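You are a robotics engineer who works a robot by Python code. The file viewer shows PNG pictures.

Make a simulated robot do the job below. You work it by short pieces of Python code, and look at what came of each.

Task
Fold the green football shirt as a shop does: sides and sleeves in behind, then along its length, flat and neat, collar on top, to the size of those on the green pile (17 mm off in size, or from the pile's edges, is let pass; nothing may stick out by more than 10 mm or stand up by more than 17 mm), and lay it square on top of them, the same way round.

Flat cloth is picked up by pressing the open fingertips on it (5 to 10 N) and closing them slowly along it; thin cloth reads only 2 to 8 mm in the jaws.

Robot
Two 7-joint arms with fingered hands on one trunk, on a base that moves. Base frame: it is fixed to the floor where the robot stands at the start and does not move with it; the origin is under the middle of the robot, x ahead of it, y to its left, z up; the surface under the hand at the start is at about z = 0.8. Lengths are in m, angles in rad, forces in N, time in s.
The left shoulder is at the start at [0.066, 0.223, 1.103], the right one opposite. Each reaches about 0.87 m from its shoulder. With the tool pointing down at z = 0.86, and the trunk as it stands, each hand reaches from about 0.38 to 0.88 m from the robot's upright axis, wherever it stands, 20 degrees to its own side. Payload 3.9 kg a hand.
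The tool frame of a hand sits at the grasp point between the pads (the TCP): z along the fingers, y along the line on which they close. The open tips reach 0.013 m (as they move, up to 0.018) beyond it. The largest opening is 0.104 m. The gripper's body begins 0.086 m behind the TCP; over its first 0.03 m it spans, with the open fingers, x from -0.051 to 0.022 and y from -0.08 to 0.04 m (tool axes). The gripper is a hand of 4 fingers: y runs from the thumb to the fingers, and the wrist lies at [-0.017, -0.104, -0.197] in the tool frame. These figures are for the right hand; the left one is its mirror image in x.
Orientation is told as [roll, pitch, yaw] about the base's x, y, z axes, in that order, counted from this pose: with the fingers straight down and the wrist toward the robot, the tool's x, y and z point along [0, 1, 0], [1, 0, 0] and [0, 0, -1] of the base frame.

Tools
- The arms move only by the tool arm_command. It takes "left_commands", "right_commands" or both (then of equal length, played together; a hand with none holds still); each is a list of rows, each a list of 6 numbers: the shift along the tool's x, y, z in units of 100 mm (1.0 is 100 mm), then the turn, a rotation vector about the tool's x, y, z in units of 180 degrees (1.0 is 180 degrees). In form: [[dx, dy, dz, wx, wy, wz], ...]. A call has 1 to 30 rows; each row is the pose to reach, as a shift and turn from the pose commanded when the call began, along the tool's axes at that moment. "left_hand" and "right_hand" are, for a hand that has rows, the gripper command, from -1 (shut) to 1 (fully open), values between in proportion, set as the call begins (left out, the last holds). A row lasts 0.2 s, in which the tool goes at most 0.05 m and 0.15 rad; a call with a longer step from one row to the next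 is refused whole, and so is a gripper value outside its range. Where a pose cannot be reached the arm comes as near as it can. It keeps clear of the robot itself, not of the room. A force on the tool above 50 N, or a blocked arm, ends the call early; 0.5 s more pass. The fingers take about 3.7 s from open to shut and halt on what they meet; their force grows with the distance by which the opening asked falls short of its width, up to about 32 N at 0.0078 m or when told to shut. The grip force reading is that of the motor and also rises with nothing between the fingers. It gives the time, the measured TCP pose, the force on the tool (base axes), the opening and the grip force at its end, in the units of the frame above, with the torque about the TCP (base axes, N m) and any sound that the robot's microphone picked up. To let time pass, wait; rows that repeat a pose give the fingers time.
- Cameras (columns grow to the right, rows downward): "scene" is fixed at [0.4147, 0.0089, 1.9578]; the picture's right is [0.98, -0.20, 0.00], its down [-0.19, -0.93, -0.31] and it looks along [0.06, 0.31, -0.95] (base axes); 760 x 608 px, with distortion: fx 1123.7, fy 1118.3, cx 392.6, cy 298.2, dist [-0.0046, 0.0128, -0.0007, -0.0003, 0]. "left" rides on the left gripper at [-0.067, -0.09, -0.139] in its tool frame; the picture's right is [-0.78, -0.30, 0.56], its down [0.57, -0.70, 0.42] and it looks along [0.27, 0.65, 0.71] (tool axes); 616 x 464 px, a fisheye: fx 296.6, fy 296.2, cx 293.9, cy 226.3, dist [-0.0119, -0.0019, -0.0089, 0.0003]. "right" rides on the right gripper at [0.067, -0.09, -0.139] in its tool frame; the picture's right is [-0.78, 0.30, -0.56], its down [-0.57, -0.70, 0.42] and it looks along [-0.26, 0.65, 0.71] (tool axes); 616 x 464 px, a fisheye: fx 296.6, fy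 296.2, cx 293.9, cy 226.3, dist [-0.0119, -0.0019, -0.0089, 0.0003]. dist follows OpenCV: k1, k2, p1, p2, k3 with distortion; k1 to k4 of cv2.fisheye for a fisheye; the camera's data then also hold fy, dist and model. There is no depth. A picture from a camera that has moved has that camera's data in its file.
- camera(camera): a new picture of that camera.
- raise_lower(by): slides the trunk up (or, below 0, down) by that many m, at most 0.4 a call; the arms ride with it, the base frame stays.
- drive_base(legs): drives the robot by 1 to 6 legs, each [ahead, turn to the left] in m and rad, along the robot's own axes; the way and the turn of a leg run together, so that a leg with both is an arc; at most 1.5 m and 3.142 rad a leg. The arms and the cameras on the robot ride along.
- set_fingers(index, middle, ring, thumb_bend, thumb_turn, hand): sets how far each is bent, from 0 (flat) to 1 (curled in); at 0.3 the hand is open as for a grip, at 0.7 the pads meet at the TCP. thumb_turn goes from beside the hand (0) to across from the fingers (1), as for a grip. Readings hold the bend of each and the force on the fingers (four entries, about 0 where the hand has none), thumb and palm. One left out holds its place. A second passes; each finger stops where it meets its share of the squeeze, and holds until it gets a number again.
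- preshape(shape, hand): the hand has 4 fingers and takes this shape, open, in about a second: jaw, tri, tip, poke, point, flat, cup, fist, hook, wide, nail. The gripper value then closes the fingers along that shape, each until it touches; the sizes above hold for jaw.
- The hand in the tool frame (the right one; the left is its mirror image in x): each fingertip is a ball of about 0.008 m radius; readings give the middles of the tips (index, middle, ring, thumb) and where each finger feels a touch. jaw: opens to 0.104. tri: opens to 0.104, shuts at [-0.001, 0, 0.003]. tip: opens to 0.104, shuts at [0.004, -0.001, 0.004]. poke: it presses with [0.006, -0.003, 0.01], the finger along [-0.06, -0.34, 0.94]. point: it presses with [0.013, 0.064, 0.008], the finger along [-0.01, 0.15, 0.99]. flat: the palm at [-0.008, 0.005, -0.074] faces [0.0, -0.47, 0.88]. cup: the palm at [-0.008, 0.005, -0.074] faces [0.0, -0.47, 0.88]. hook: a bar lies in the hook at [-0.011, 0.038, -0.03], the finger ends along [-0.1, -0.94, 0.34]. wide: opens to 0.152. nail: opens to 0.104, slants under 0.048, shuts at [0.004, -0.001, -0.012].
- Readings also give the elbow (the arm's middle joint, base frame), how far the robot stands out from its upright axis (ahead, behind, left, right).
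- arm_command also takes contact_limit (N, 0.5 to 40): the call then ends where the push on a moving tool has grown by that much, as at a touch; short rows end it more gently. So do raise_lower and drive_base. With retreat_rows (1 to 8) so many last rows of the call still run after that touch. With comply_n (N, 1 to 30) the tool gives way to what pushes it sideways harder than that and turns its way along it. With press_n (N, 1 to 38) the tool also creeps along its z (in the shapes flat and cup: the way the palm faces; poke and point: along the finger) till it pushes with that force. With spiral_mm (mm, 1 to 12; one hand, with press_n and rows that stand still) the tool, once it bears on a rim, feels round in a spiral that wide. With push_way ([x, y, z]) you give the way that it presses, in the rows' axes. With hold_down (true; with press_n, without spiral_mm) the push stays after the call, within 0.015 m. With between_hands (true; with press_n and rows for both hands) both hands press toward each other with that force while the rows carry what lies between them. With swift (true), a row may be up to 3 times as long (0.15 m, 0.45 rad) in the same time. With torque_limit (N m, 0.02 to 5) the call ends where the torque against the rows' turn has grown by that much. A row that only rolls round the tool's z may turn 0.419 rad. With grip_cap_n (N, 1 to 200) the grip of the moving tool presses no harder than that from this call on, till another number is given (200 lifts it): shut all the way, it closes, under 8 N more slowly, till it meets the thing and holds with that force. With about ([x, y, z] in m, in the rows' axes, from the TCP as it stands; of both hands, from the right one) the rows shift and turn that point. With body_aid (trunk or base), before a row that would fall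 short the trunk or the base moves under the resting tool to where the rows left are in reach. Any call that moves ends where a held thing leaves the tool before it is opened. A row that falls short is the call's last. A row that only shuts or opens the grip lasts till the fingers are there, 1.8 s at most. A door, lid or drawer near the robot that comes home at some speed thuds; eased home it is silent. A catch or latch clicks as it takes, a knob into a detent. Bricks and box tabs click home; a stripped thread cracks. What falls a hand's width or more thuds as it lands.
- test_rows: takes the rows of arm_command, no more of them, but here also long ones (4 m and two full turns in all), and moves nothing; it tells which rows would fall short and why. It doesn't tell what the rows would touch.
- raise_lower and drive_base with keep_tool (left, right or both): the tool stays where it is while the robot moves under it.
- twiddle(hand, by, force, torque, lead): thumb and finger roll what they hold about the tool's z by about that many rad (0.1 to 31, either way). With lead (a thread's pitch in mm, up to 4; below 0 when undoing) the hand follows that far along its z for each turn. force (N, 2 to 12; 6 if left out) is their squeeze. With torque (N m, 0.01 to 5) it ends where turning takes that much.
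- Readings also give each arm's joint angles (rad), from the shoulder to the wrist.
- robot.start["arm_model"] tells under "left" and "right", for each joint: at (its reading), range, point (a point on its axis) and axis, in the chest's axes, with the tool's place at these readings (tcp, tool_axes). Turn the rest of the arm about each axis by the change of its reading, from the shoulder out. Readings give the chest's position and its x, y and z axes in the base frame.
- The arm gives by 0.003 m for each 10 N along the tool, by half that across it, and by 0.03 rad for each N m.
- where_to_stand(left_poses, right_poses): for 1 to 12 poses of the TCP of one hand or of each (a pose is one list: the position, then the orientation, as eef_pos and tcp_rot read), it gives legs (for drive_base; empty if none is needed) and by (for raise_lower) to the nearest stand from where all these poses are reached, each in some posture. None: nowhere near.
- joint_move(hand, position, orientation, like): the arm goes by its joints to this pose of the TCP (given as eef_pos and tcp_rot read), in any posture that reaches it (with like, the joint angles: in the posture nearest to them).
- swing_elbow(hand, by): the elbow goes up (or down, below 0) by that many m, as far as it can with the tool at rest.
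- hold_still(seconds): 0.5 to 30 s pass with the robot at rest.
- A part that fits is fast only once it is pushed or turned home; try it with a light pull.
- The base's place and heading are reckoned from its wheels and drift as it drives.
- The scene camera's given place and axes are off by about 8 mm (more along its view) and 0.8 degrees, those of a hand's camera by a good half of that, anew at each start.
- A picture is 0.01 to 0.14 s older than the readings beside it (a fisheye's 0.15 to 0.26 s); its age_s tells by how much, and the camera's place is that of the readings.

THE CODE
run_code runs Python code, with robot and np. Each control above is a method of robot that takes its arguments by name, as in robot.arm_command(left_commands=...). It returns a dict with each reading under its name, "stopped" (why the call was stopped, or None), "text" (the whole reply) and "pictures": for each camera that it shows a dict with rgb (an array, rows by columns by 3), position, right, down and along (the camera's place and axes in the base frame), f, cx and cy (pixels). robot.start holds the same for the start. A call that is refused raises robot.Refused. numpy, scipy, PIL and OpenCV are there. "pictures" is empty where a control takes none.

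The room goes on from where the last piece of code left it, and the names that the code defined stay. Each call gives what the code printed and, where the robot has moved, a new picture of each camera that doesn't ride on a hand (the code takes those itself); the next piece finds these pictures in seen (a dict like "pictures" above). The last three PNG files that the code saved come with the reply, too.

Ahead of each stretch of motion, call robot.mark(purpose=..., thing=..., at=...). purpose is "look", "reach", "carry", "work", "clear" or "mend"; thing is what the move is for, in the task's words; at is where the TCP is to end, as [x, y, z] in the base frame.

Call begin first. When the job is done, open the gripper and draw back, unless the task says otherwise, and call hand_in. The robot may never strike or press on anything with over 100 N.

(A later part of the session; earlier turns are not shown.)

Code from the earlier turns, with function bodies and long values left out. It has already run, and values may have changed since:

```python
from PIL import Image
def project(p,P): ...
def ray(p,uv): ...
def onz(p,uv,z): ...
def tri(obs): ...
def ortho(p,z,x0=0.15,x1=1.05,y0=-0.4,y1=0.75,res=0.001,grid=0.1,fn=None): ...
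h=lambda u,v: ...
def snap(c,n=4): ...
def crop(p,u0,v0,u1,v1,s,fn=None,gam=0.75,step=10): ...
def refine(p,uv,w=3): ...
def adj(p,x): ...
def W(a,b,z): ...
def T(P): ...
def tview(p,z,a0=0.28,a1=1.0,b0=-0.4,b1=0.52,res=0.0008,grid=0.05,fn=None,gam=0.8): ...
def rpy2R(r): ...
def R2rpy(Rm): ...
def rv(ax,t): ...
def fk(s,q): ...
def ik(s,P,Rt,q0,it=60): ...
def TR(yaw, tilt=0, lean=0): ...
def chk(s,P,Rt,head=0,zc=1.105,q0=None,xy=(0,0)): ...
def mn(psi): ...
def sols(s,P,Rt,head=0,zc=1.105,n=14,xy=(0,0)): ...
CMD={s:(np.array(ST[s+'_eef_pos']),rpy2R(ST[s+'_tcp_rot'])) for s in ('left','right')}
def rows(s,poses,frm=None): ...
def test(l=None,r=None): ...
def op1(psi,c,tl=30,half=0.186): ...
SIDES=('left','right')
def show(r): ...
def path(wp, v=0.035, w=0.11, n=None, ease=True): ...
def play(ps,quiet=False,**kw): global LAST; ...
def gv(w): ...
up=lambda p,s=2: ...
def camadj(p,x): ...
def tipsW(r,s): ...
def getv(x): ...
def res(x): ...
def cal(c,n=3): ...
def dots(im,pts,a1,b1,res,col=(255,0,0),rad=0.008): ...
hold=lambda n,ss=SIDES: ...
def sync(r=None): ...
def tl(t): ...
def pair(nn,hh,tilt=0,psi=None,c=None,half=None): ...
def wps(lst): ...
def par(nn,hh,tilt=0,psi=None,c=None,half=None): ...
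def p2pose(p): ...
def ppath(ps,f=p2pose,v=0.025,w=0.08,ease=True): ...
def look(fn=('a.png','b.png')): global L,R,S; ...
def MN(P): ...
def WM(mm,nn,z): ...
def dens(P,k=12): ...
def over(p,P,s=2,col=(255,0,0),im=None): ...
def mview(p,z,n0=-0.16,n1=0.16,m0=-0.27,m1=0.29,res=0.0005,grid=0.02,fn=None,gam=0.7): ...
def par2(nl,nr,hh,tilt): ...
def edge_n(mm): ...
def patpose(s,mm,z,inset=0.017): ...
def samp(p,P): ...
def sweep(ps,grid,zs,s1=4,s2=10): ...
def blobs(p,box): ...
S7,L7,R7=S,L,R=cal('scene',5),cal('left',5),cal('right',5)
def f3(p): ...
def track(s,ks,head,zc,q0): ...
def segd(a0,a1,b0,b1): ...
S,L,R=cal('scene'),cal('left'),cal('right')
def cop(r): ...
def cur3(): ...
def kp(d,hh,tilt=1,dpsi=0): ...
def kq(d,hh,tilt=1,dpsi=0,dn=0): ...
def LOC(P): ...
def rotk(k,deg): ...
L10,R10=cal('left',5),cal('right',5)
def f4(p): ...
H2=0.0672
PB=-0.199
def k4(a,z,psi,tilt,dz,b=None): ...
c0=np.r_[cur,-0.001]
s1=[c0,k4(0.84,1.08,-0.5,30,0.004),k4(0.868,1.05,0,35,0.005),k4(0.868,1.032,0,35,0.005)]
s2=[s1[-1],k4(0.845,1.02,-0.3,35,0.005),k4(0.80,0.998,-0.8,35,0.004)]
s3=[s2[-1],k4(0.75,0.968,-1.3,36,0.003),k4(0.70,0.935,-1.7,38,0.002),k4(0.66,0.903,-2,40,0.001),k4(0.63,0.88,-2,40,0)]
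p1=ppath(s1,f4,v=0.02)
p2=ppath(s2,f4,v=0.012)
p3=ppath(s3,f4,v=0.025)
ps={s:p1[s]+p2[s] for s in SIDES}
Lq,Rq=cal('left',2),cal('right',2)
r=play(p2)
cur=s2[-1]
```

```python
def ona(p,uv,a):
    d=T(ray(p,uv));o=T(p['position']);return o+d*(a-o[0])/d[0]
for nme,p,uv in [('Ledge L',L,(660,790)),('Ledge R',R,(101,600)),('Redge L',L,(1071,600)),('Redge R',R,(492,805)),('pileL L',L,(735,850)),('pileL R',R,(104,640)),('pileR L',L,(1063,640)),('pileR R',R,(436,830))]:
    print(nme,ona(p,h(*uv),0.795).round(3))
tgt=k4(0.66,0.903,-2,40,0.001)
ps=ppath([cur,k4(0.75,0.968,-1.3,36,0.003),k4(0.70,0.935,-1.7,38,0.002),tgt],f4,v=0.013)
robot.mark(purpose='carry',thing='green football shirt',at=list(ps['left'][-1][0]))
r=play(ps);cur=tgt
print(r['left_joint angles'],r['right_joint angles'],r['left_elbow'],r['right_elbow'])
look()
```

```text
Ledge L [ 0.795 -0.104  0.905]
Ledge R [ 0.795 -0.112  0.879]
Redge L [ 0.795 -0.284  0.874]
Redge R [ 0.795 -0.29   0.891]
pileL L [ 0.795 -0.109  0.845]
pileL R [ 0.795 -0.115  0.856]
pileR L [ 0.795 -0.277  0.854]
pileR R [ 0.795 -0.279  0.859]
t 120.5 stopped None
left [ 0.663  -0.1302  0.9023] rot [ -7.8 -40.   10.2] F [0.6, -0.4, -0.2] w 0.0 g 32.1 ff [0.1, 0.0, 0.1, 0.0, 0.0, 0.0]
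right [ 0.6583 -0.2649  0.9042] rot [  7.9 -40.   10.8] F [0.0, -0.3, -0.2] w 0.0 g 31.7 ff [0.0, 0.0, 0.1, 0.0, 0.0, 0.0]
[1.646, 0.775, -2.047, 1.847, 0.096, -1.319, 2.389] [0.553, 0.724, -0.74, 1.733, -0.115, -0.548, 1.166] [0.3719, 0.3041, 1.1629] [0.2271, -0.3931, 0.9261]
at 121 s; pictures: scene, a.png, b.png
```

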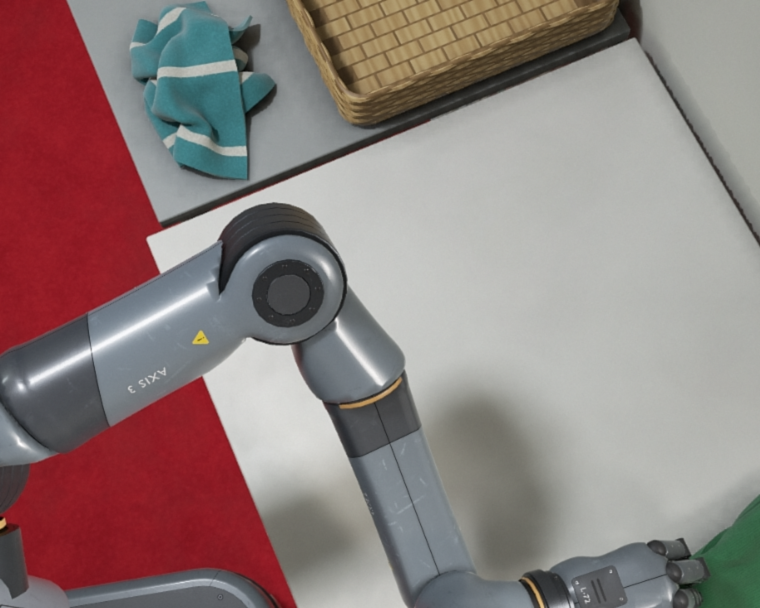

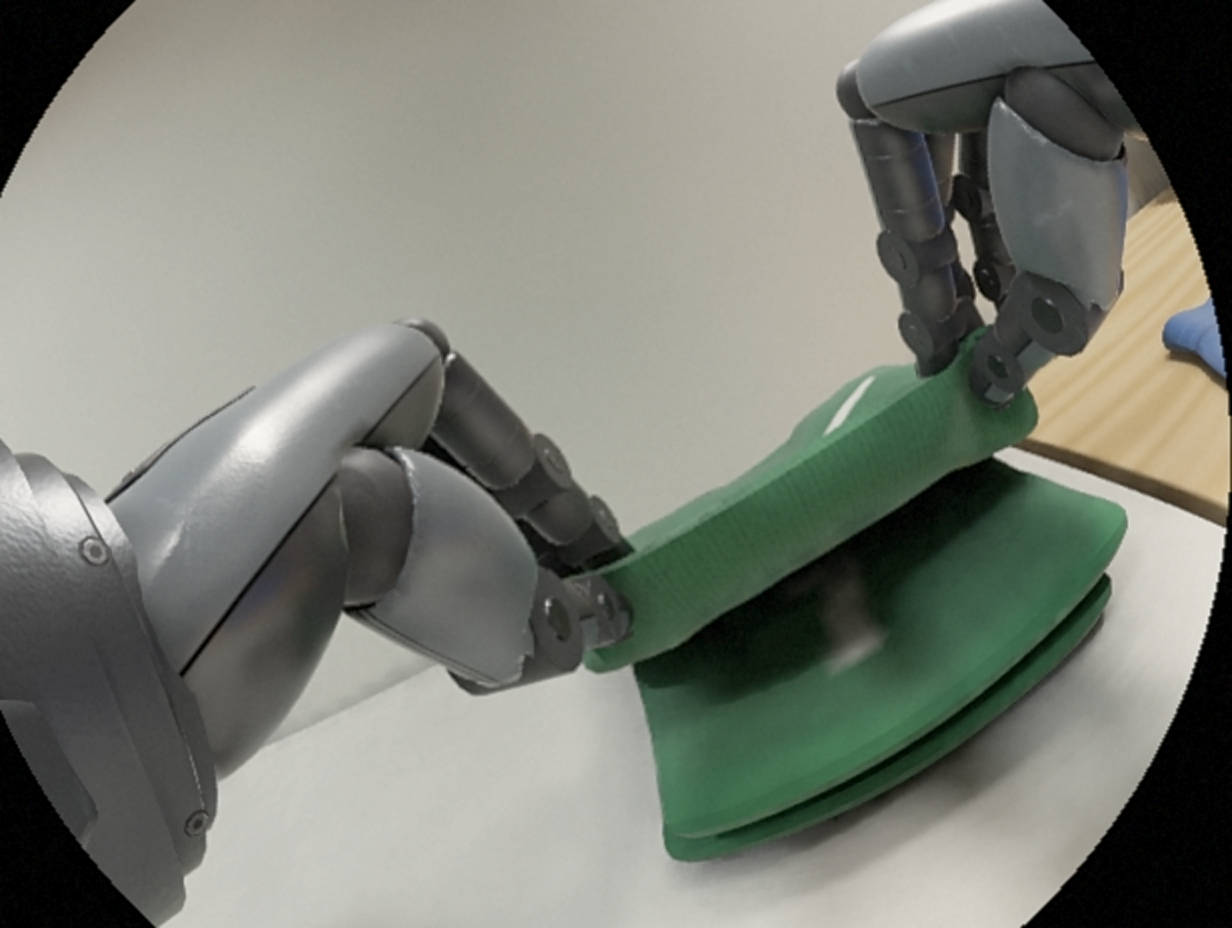

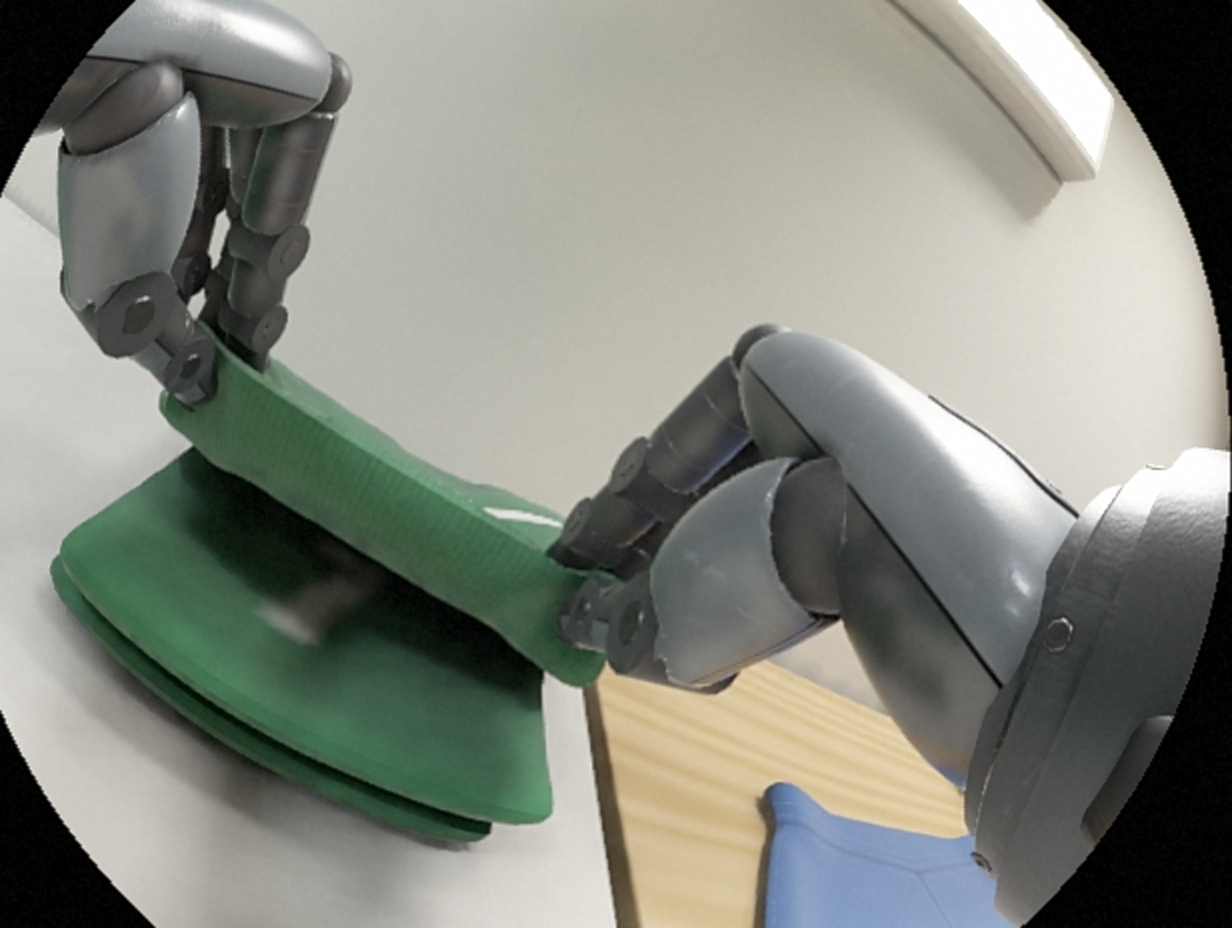

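```python
tgt=k4(0.620,0.872,-2,42,0.0)
ps=ppath([cur,k4(0.638,0.884,-2,41,0.0),tgt],f4,v=0.008)
w=wps([f4(k4(0.57,0.885,-2,40,0)),f4(k4(0.55,0.95,-2,25,0))])
print(tl(test(ps['left']+w['left'],ps['right']+w['right'])))
robot.mark(purpose='carry',thing='green football shirt',at=list(ps['left'][-1][0]))
r=play(ps,contact_limit=4);cur=tgt
look()
crop(S,560,440,760,608,6,'c.png',gam=0.7,step=20)
```

```text
every row is in reach
t 123.2 stopped None
left [ 0.6223 -0.1299  0.8721] rot [ -8.2 -41.9  10.8] F [1.0, -0.4, 0.7] w 0.0 g 32.6 ff [0.0, 0.1, 0.1, 0.0, 0.0, 0.0]
right [ 0.6183 -0.2646  0.872 ] rot [  8.1 -42.   10.7] F [0.5, -0.2, 0.5] w 0.0 g 31.9 ff [0.0, 0.1, 0.0, 0.1, 0.1, 0.0]
at 125 s; pictures: scene, a.png, b.png, c.png
```

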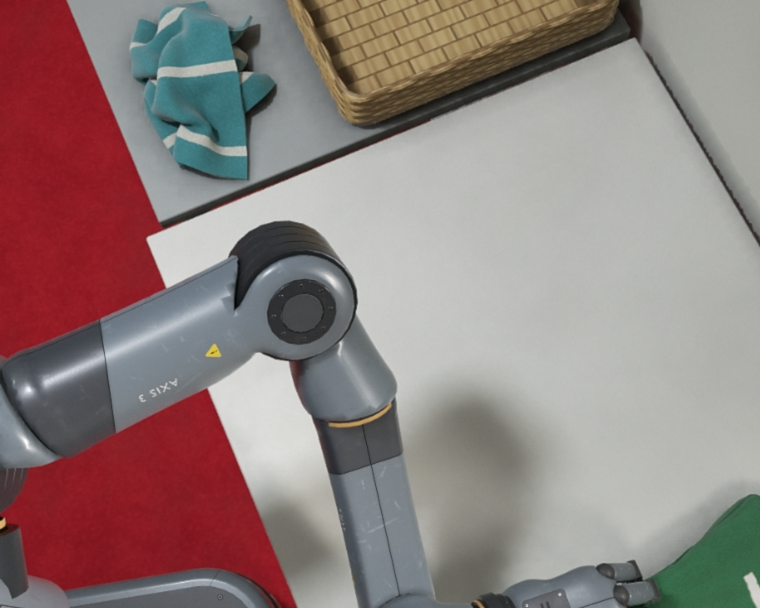

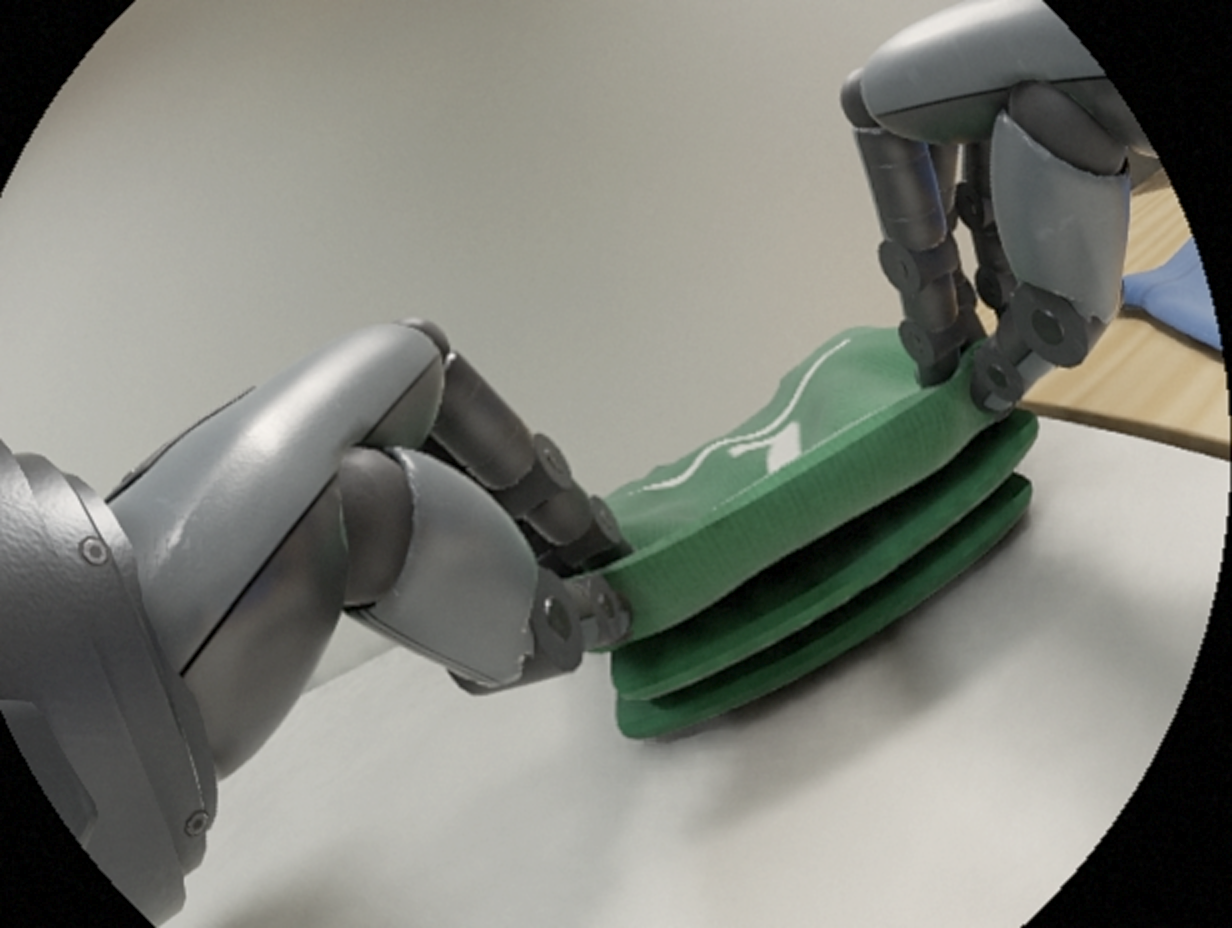

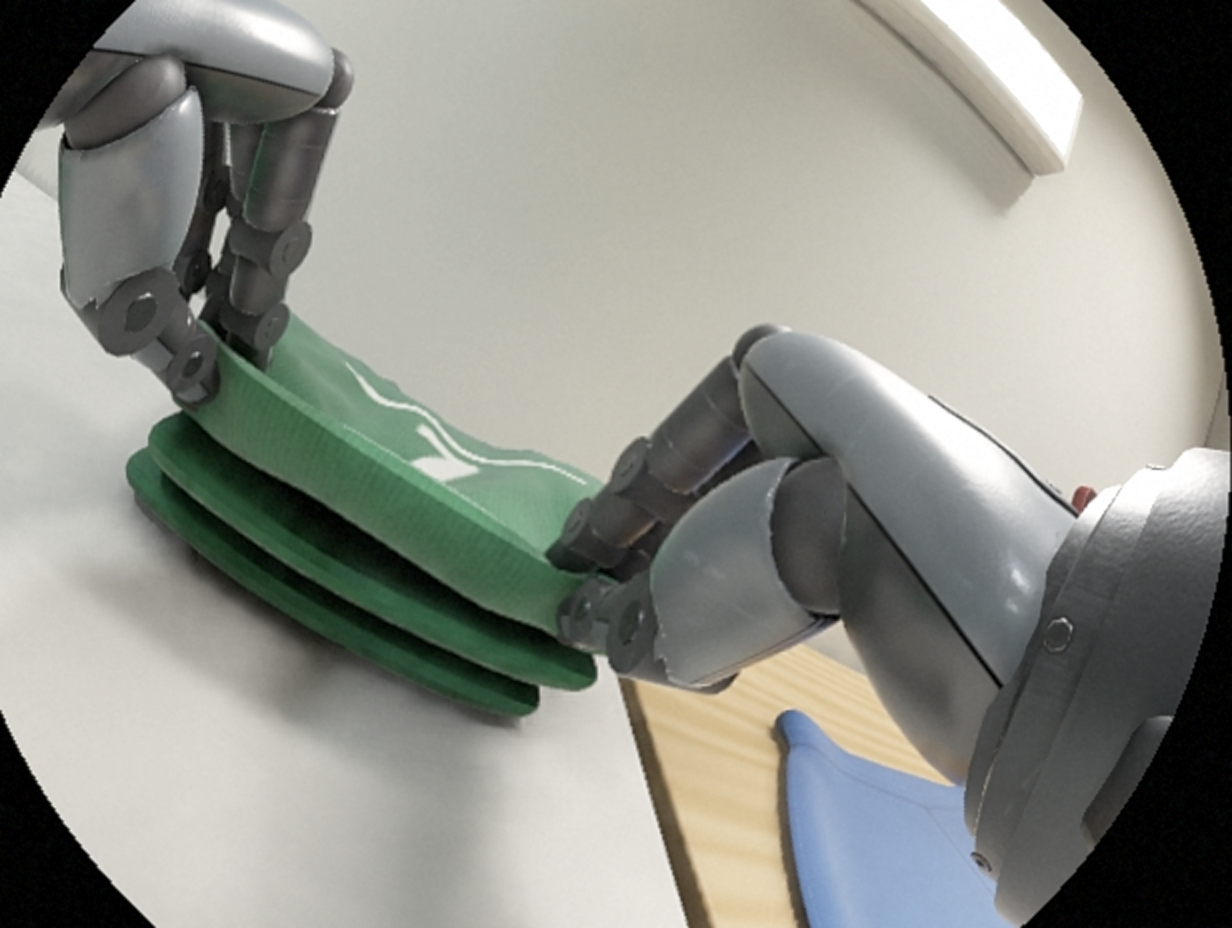

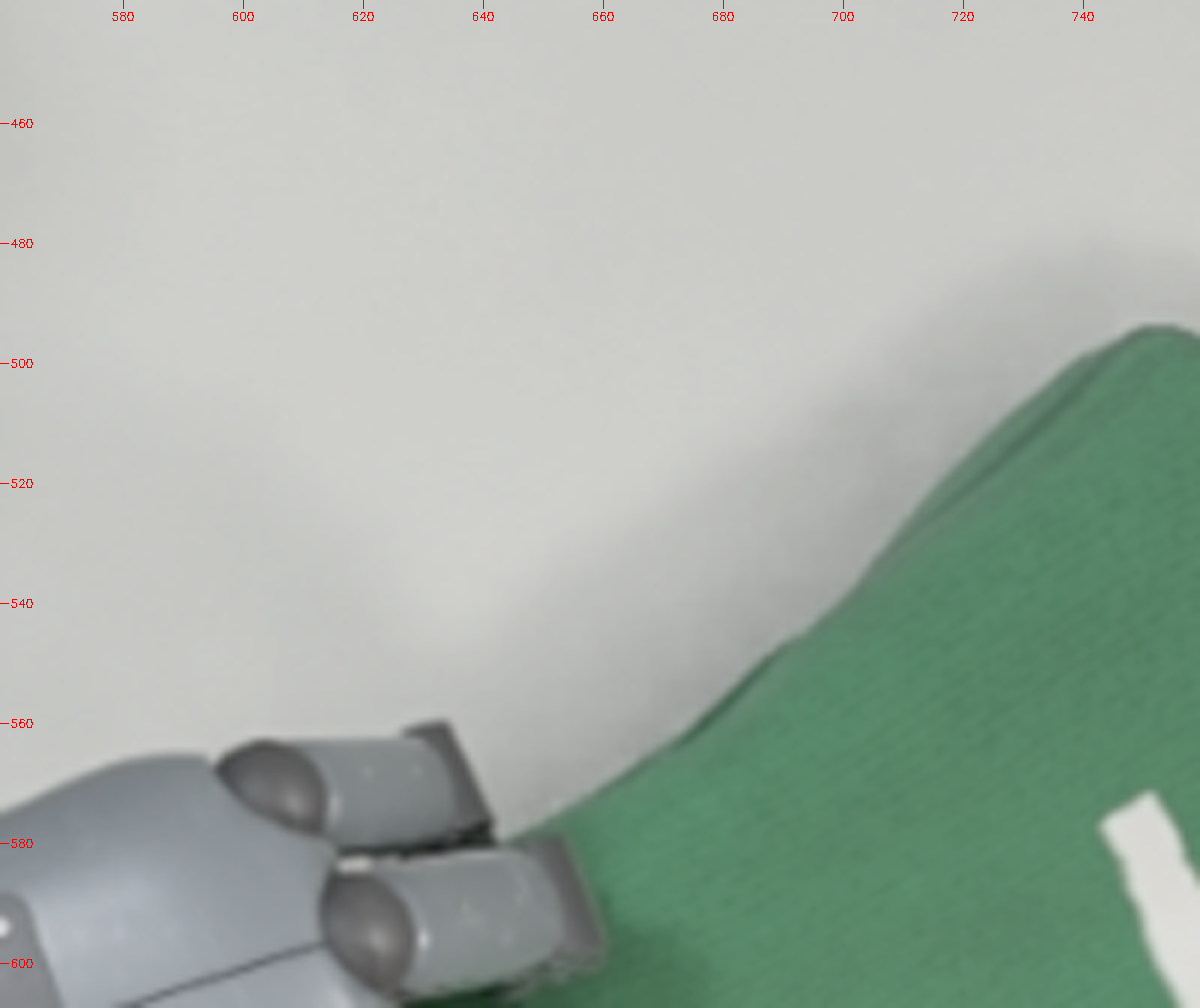

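```python
S11,L11,R11=cal('scene',5),cal('left',5),cal('right',5)
Image.fromarray(np.hstack([tview(S11,0.865,0.58,0.86,-0.2,-0.02,0.0004,grid=0.02),tview(S11,0.85,0.58,0.86,-0.2,-0.02,0.0004,grid=0.02),tview(S7,0.83,0.58,0.86,-0.2,-0.02,0.0004,grid=0.02)])).save('a.png')
crop(L11,290,140,480,290,7,'b.png',gam=0.8)
crop(R11,120,140,310,290,7,'c.png',gam=0.8)
for nme,o in {'barL':[(L11,h(643,490)),(R11,h(347,364)),(S11,(747,574.5))],'barR':[(L11,h(849,340)),(R11,h(586,483))],'7':[(L11,h(731,452)),(R11,h(419,428))]}.items():
    X,e=tri(o);print(nme,T(X).round(3),np.round(e,4))
```

```text
barL [ 0.732 -0.145  0.865] [0.0036 0.0029 0.0027]
barR [ 0.746 -0.277  0.873] [0.0021 0.0021]
7 [ 0.721 -0.192  0.861] [0.0013 0.0013]
at 125 s; pictures: a.png, b.png, c.png
```

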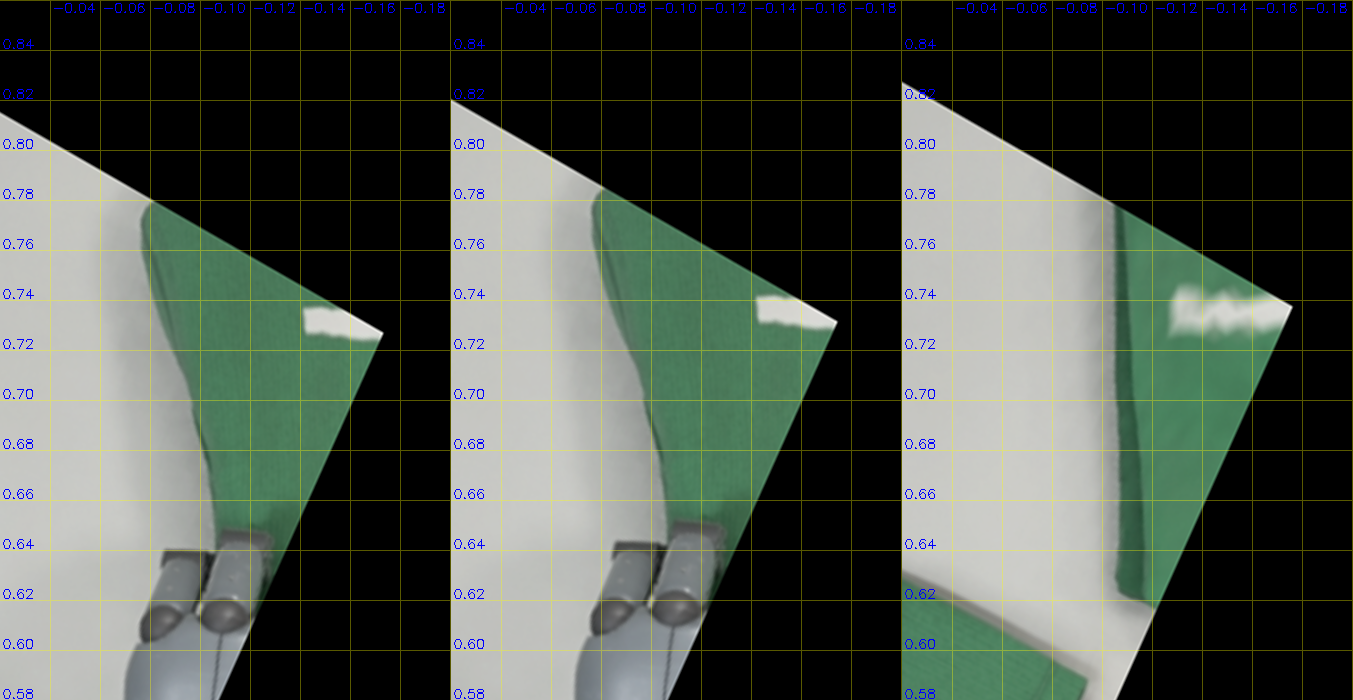

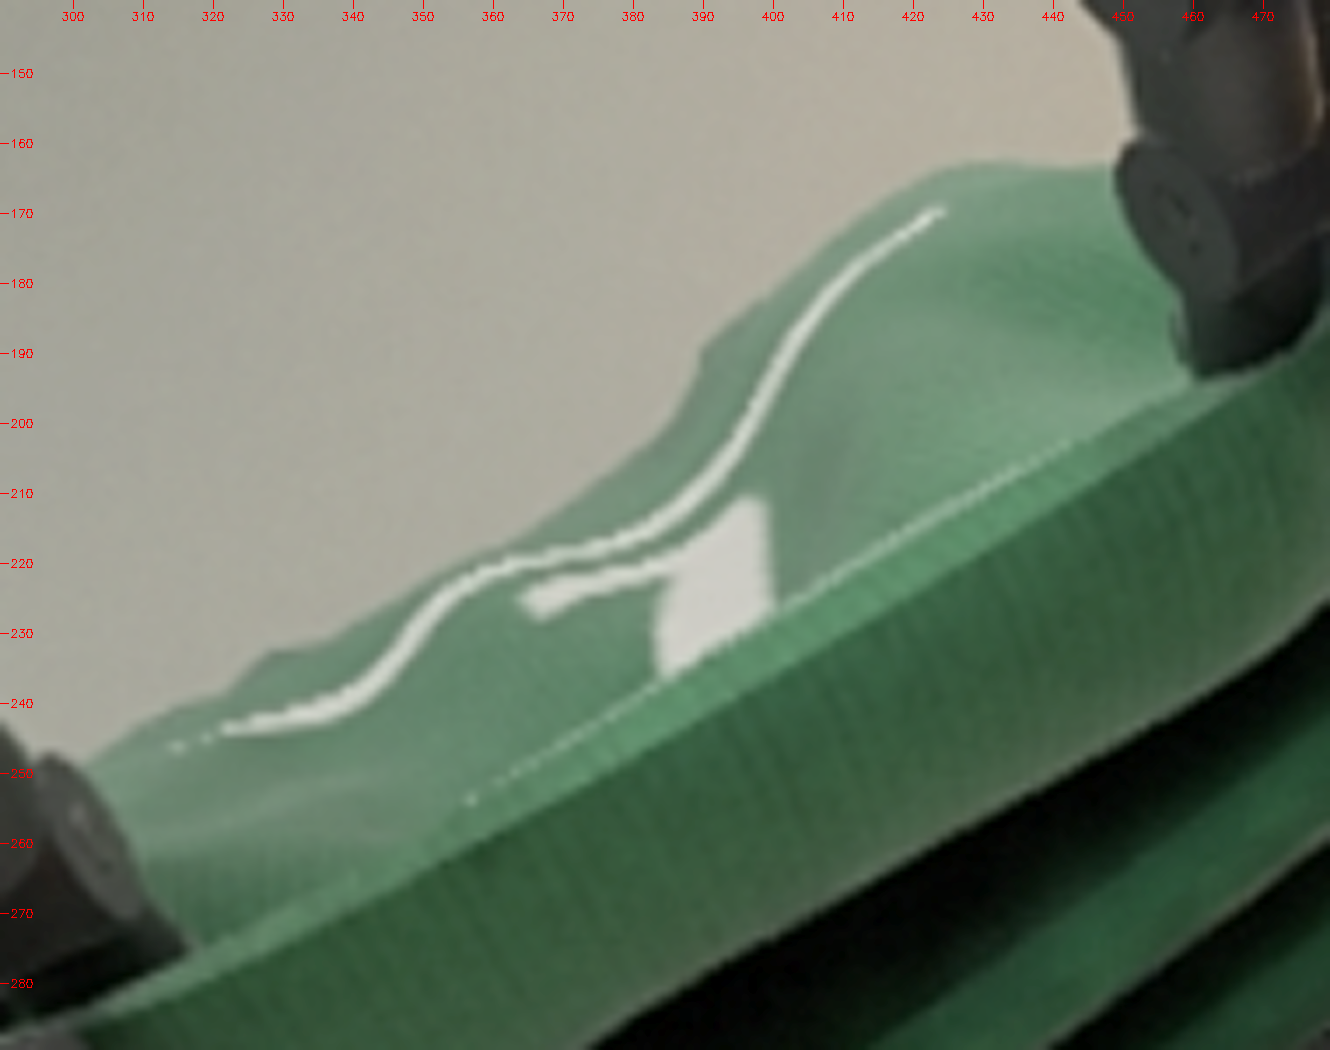

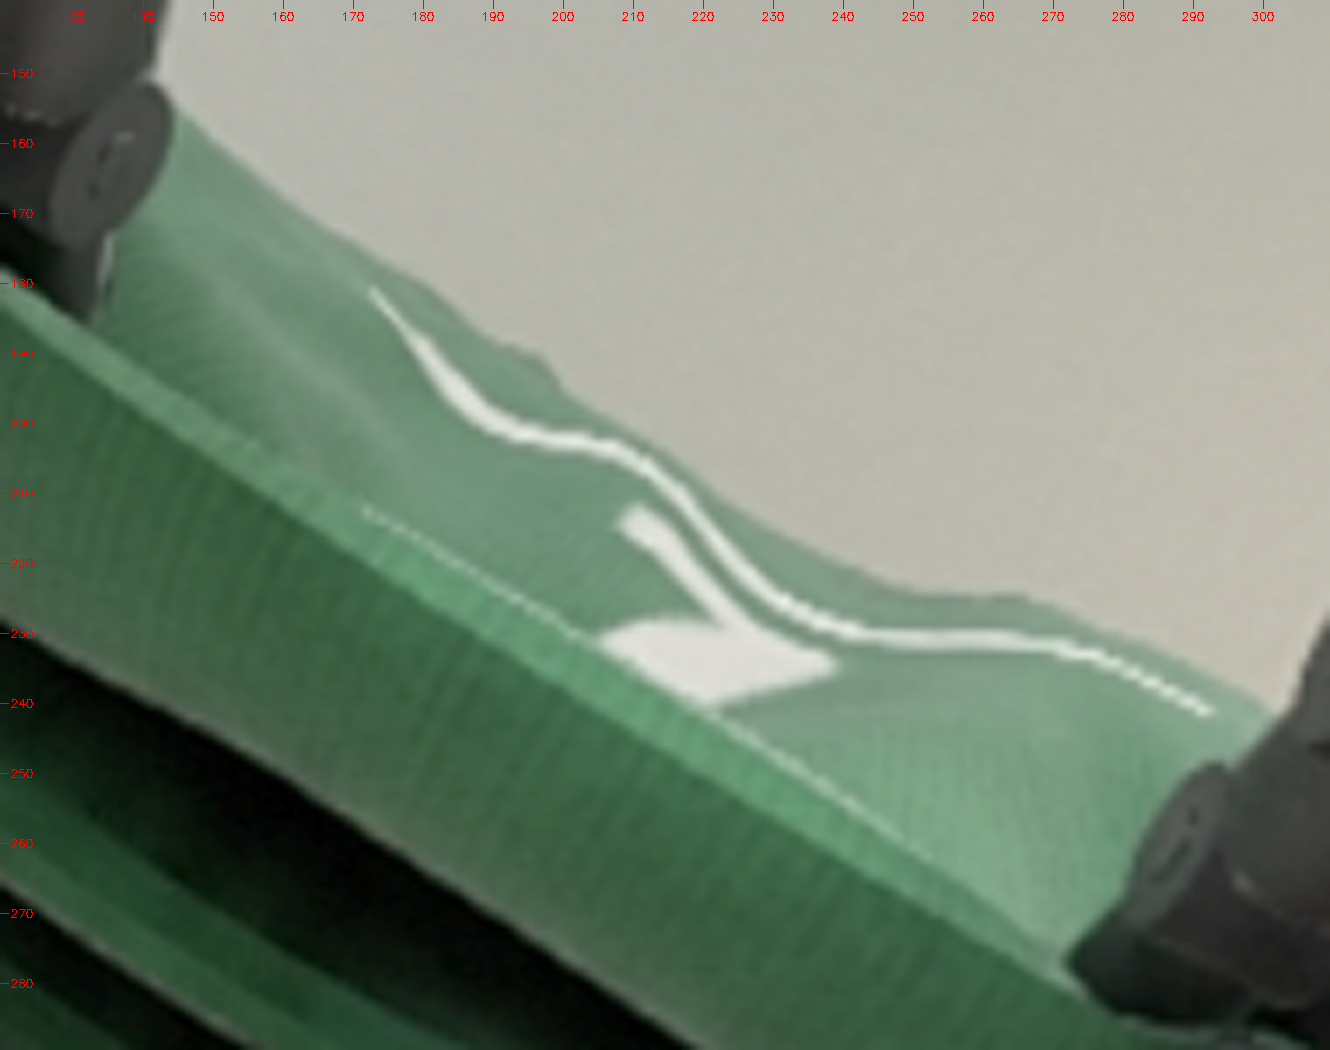

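```python
seq=[cur,k4(0.610,0.876,-2,42,0),k4(0.585,0.895,-2,38,0),k4(0.59,0.96,-1,15,0),k4(0.66,1.01,0,0,0)]
seq[-1][5]=0.12;seq[-2][5]=0.08
p1=ppath(seq[:2],f4,v=0.003);p2=ppath(seq[1:],f4,v=0.025,w=0.11)
ps={s:[CMD[s]]*3+p1[s]+p2[s] for s in SIDES}
print(len(ps['left']),tl(test(ps['left'],ps['right'])))
robot.mark(purpose='clear',thing='green football shirt',at=list(ps['left'][-1][0]))
r=play(ps,left_hand=gv(0.035),right_hand=gv(0.035));cur=seq[-1]
look()
Image.fromarray(np.hstack([tview(c,0.86,0.57,0.87,-0.34,-0.05,0.00045,grid=0.02) for c in (L,R)])).save('c.png')
```

```text
19 every row is in reach
t 130.2 stopped None
left [ 0.6602 -0.0774  1.0097] rot [-8.   0.1 12.7] F [0.2, -0.1, 0.3] w 0.0356 g 0.0 ff [0.0, 0.1, 0.0, 0.0, 0.0, 0.1]
right [ 0.6605 -0.3171  1.0104] rot [ 8.1  0.1 12.5] F [-0.1, 0.0, 0.0] w 0.0357 g 0.1 ff [0.0, 0.0, 0.0, 0.0, 0.1, 0.0]
at 130 s; pictures: scene, a.png, b.png, c.png
```

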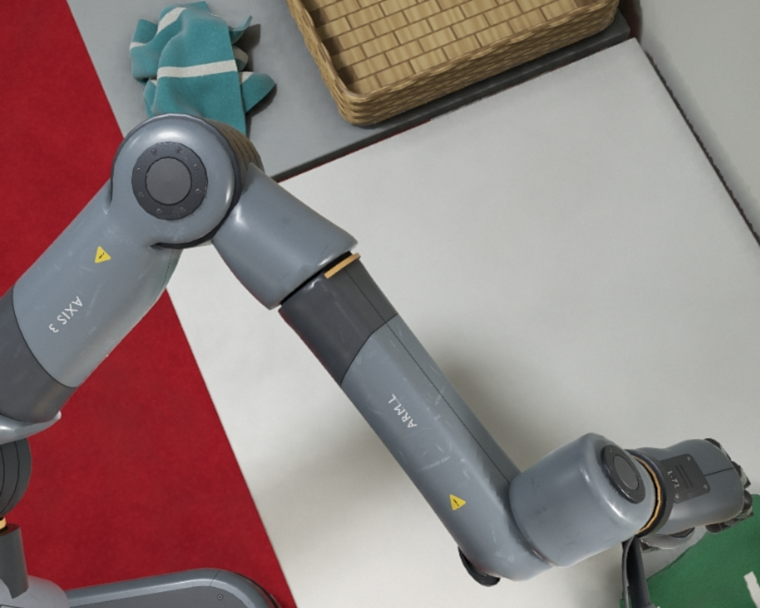

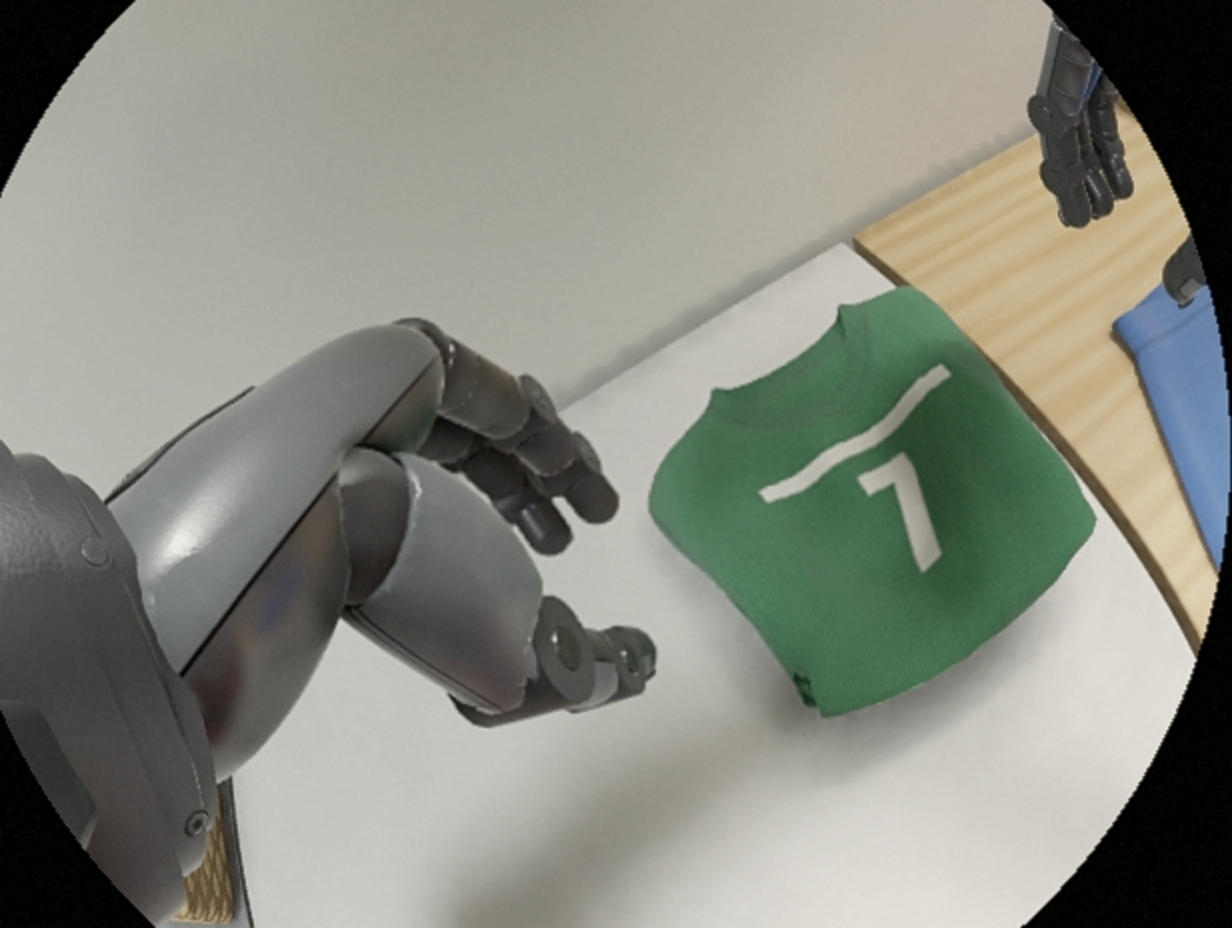

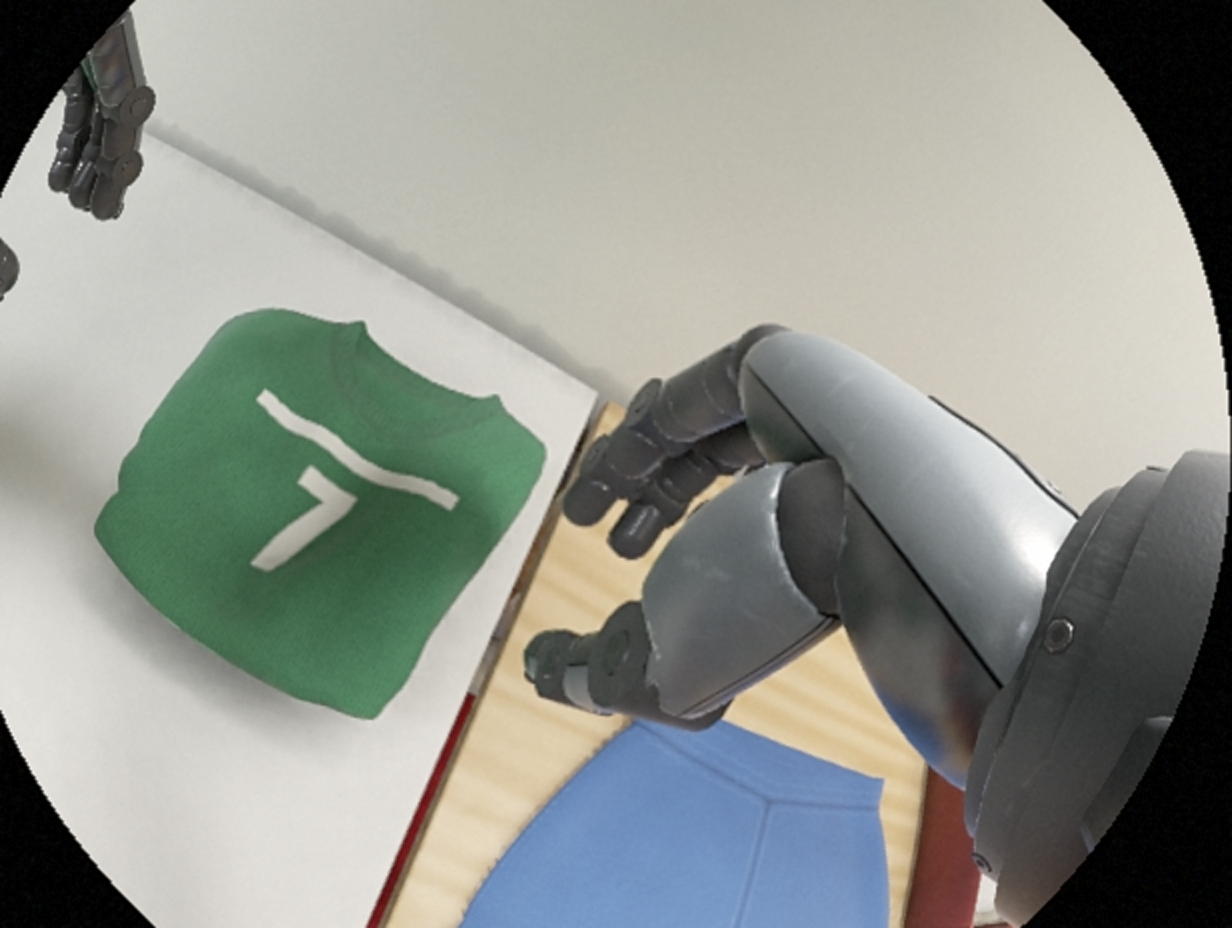

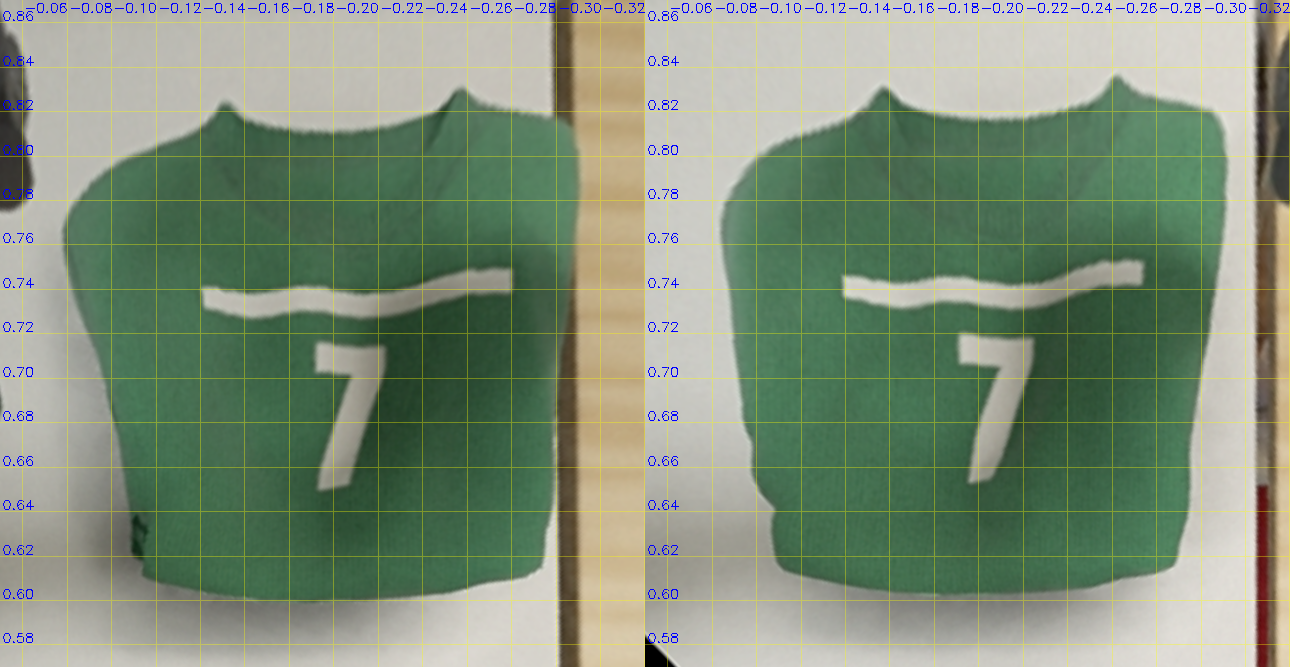

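```python
L12,R12,S12=cal('left',8),cal('right',8),cal('scene',4)
crop(L12,315,130,560,370,5,'a.png',gam=0.7,step=20)
crop(R12,40,140,285,370,5,'b.png',gam=0.8,step=20)
for nme,o in {'tipL':[(L12,h(714,388)),(R12,h(362,321))],'tipR':[(L12,h(840,305)),(R12,h(497,395))],'barL':[(L12,h(764,496)),(R12,h(260,395))],'barR':[(L12,h(946,370)),(R12,h(456,505))],'7top':[(L12,h(863,486)),(R12,h(303,474))],'7foot':[(L12,h(932,562)),(R12,h(259,568))],'7corner':[(L12,h(903,454)),(R12,h(356,499))],'foldR':[(L12,h(1096,522)),(R12,h(374,718))],'foldL':[(L12,h(824,716)),(R12,h(94,530))]}.items():
    X,e=tri(o);print(nme,T(X).round(3),np.round(e,4))
```

```text
tipL [ 0.836 -0.153  0.849] [0.0026 0.0026]
tipR [ 0.84  -0.262  0.851] [0.0023 0.0023]
barL [ 0.736 -0.142  0.865] [0.0018 0.0018]
barR [ 0.739 -0.275  0.87 ] [0.0017 0.0017]
7top [ 0.71  -0.192  0.862] [0.0016 0.0016]
7foot [ 0.653 -0.201  0.859] [0.0011 0.0011]
7corner [ 0.717 -0.224  0.856] [0.0021 0.0021]
foldR [ 0.614 -0.288  0.868] [0.0014 0.0014]
foldL [ 0.612 -0.115  0.868] [0.0019 0.0019]
at 130 s; pictures: a.png, b.png
```

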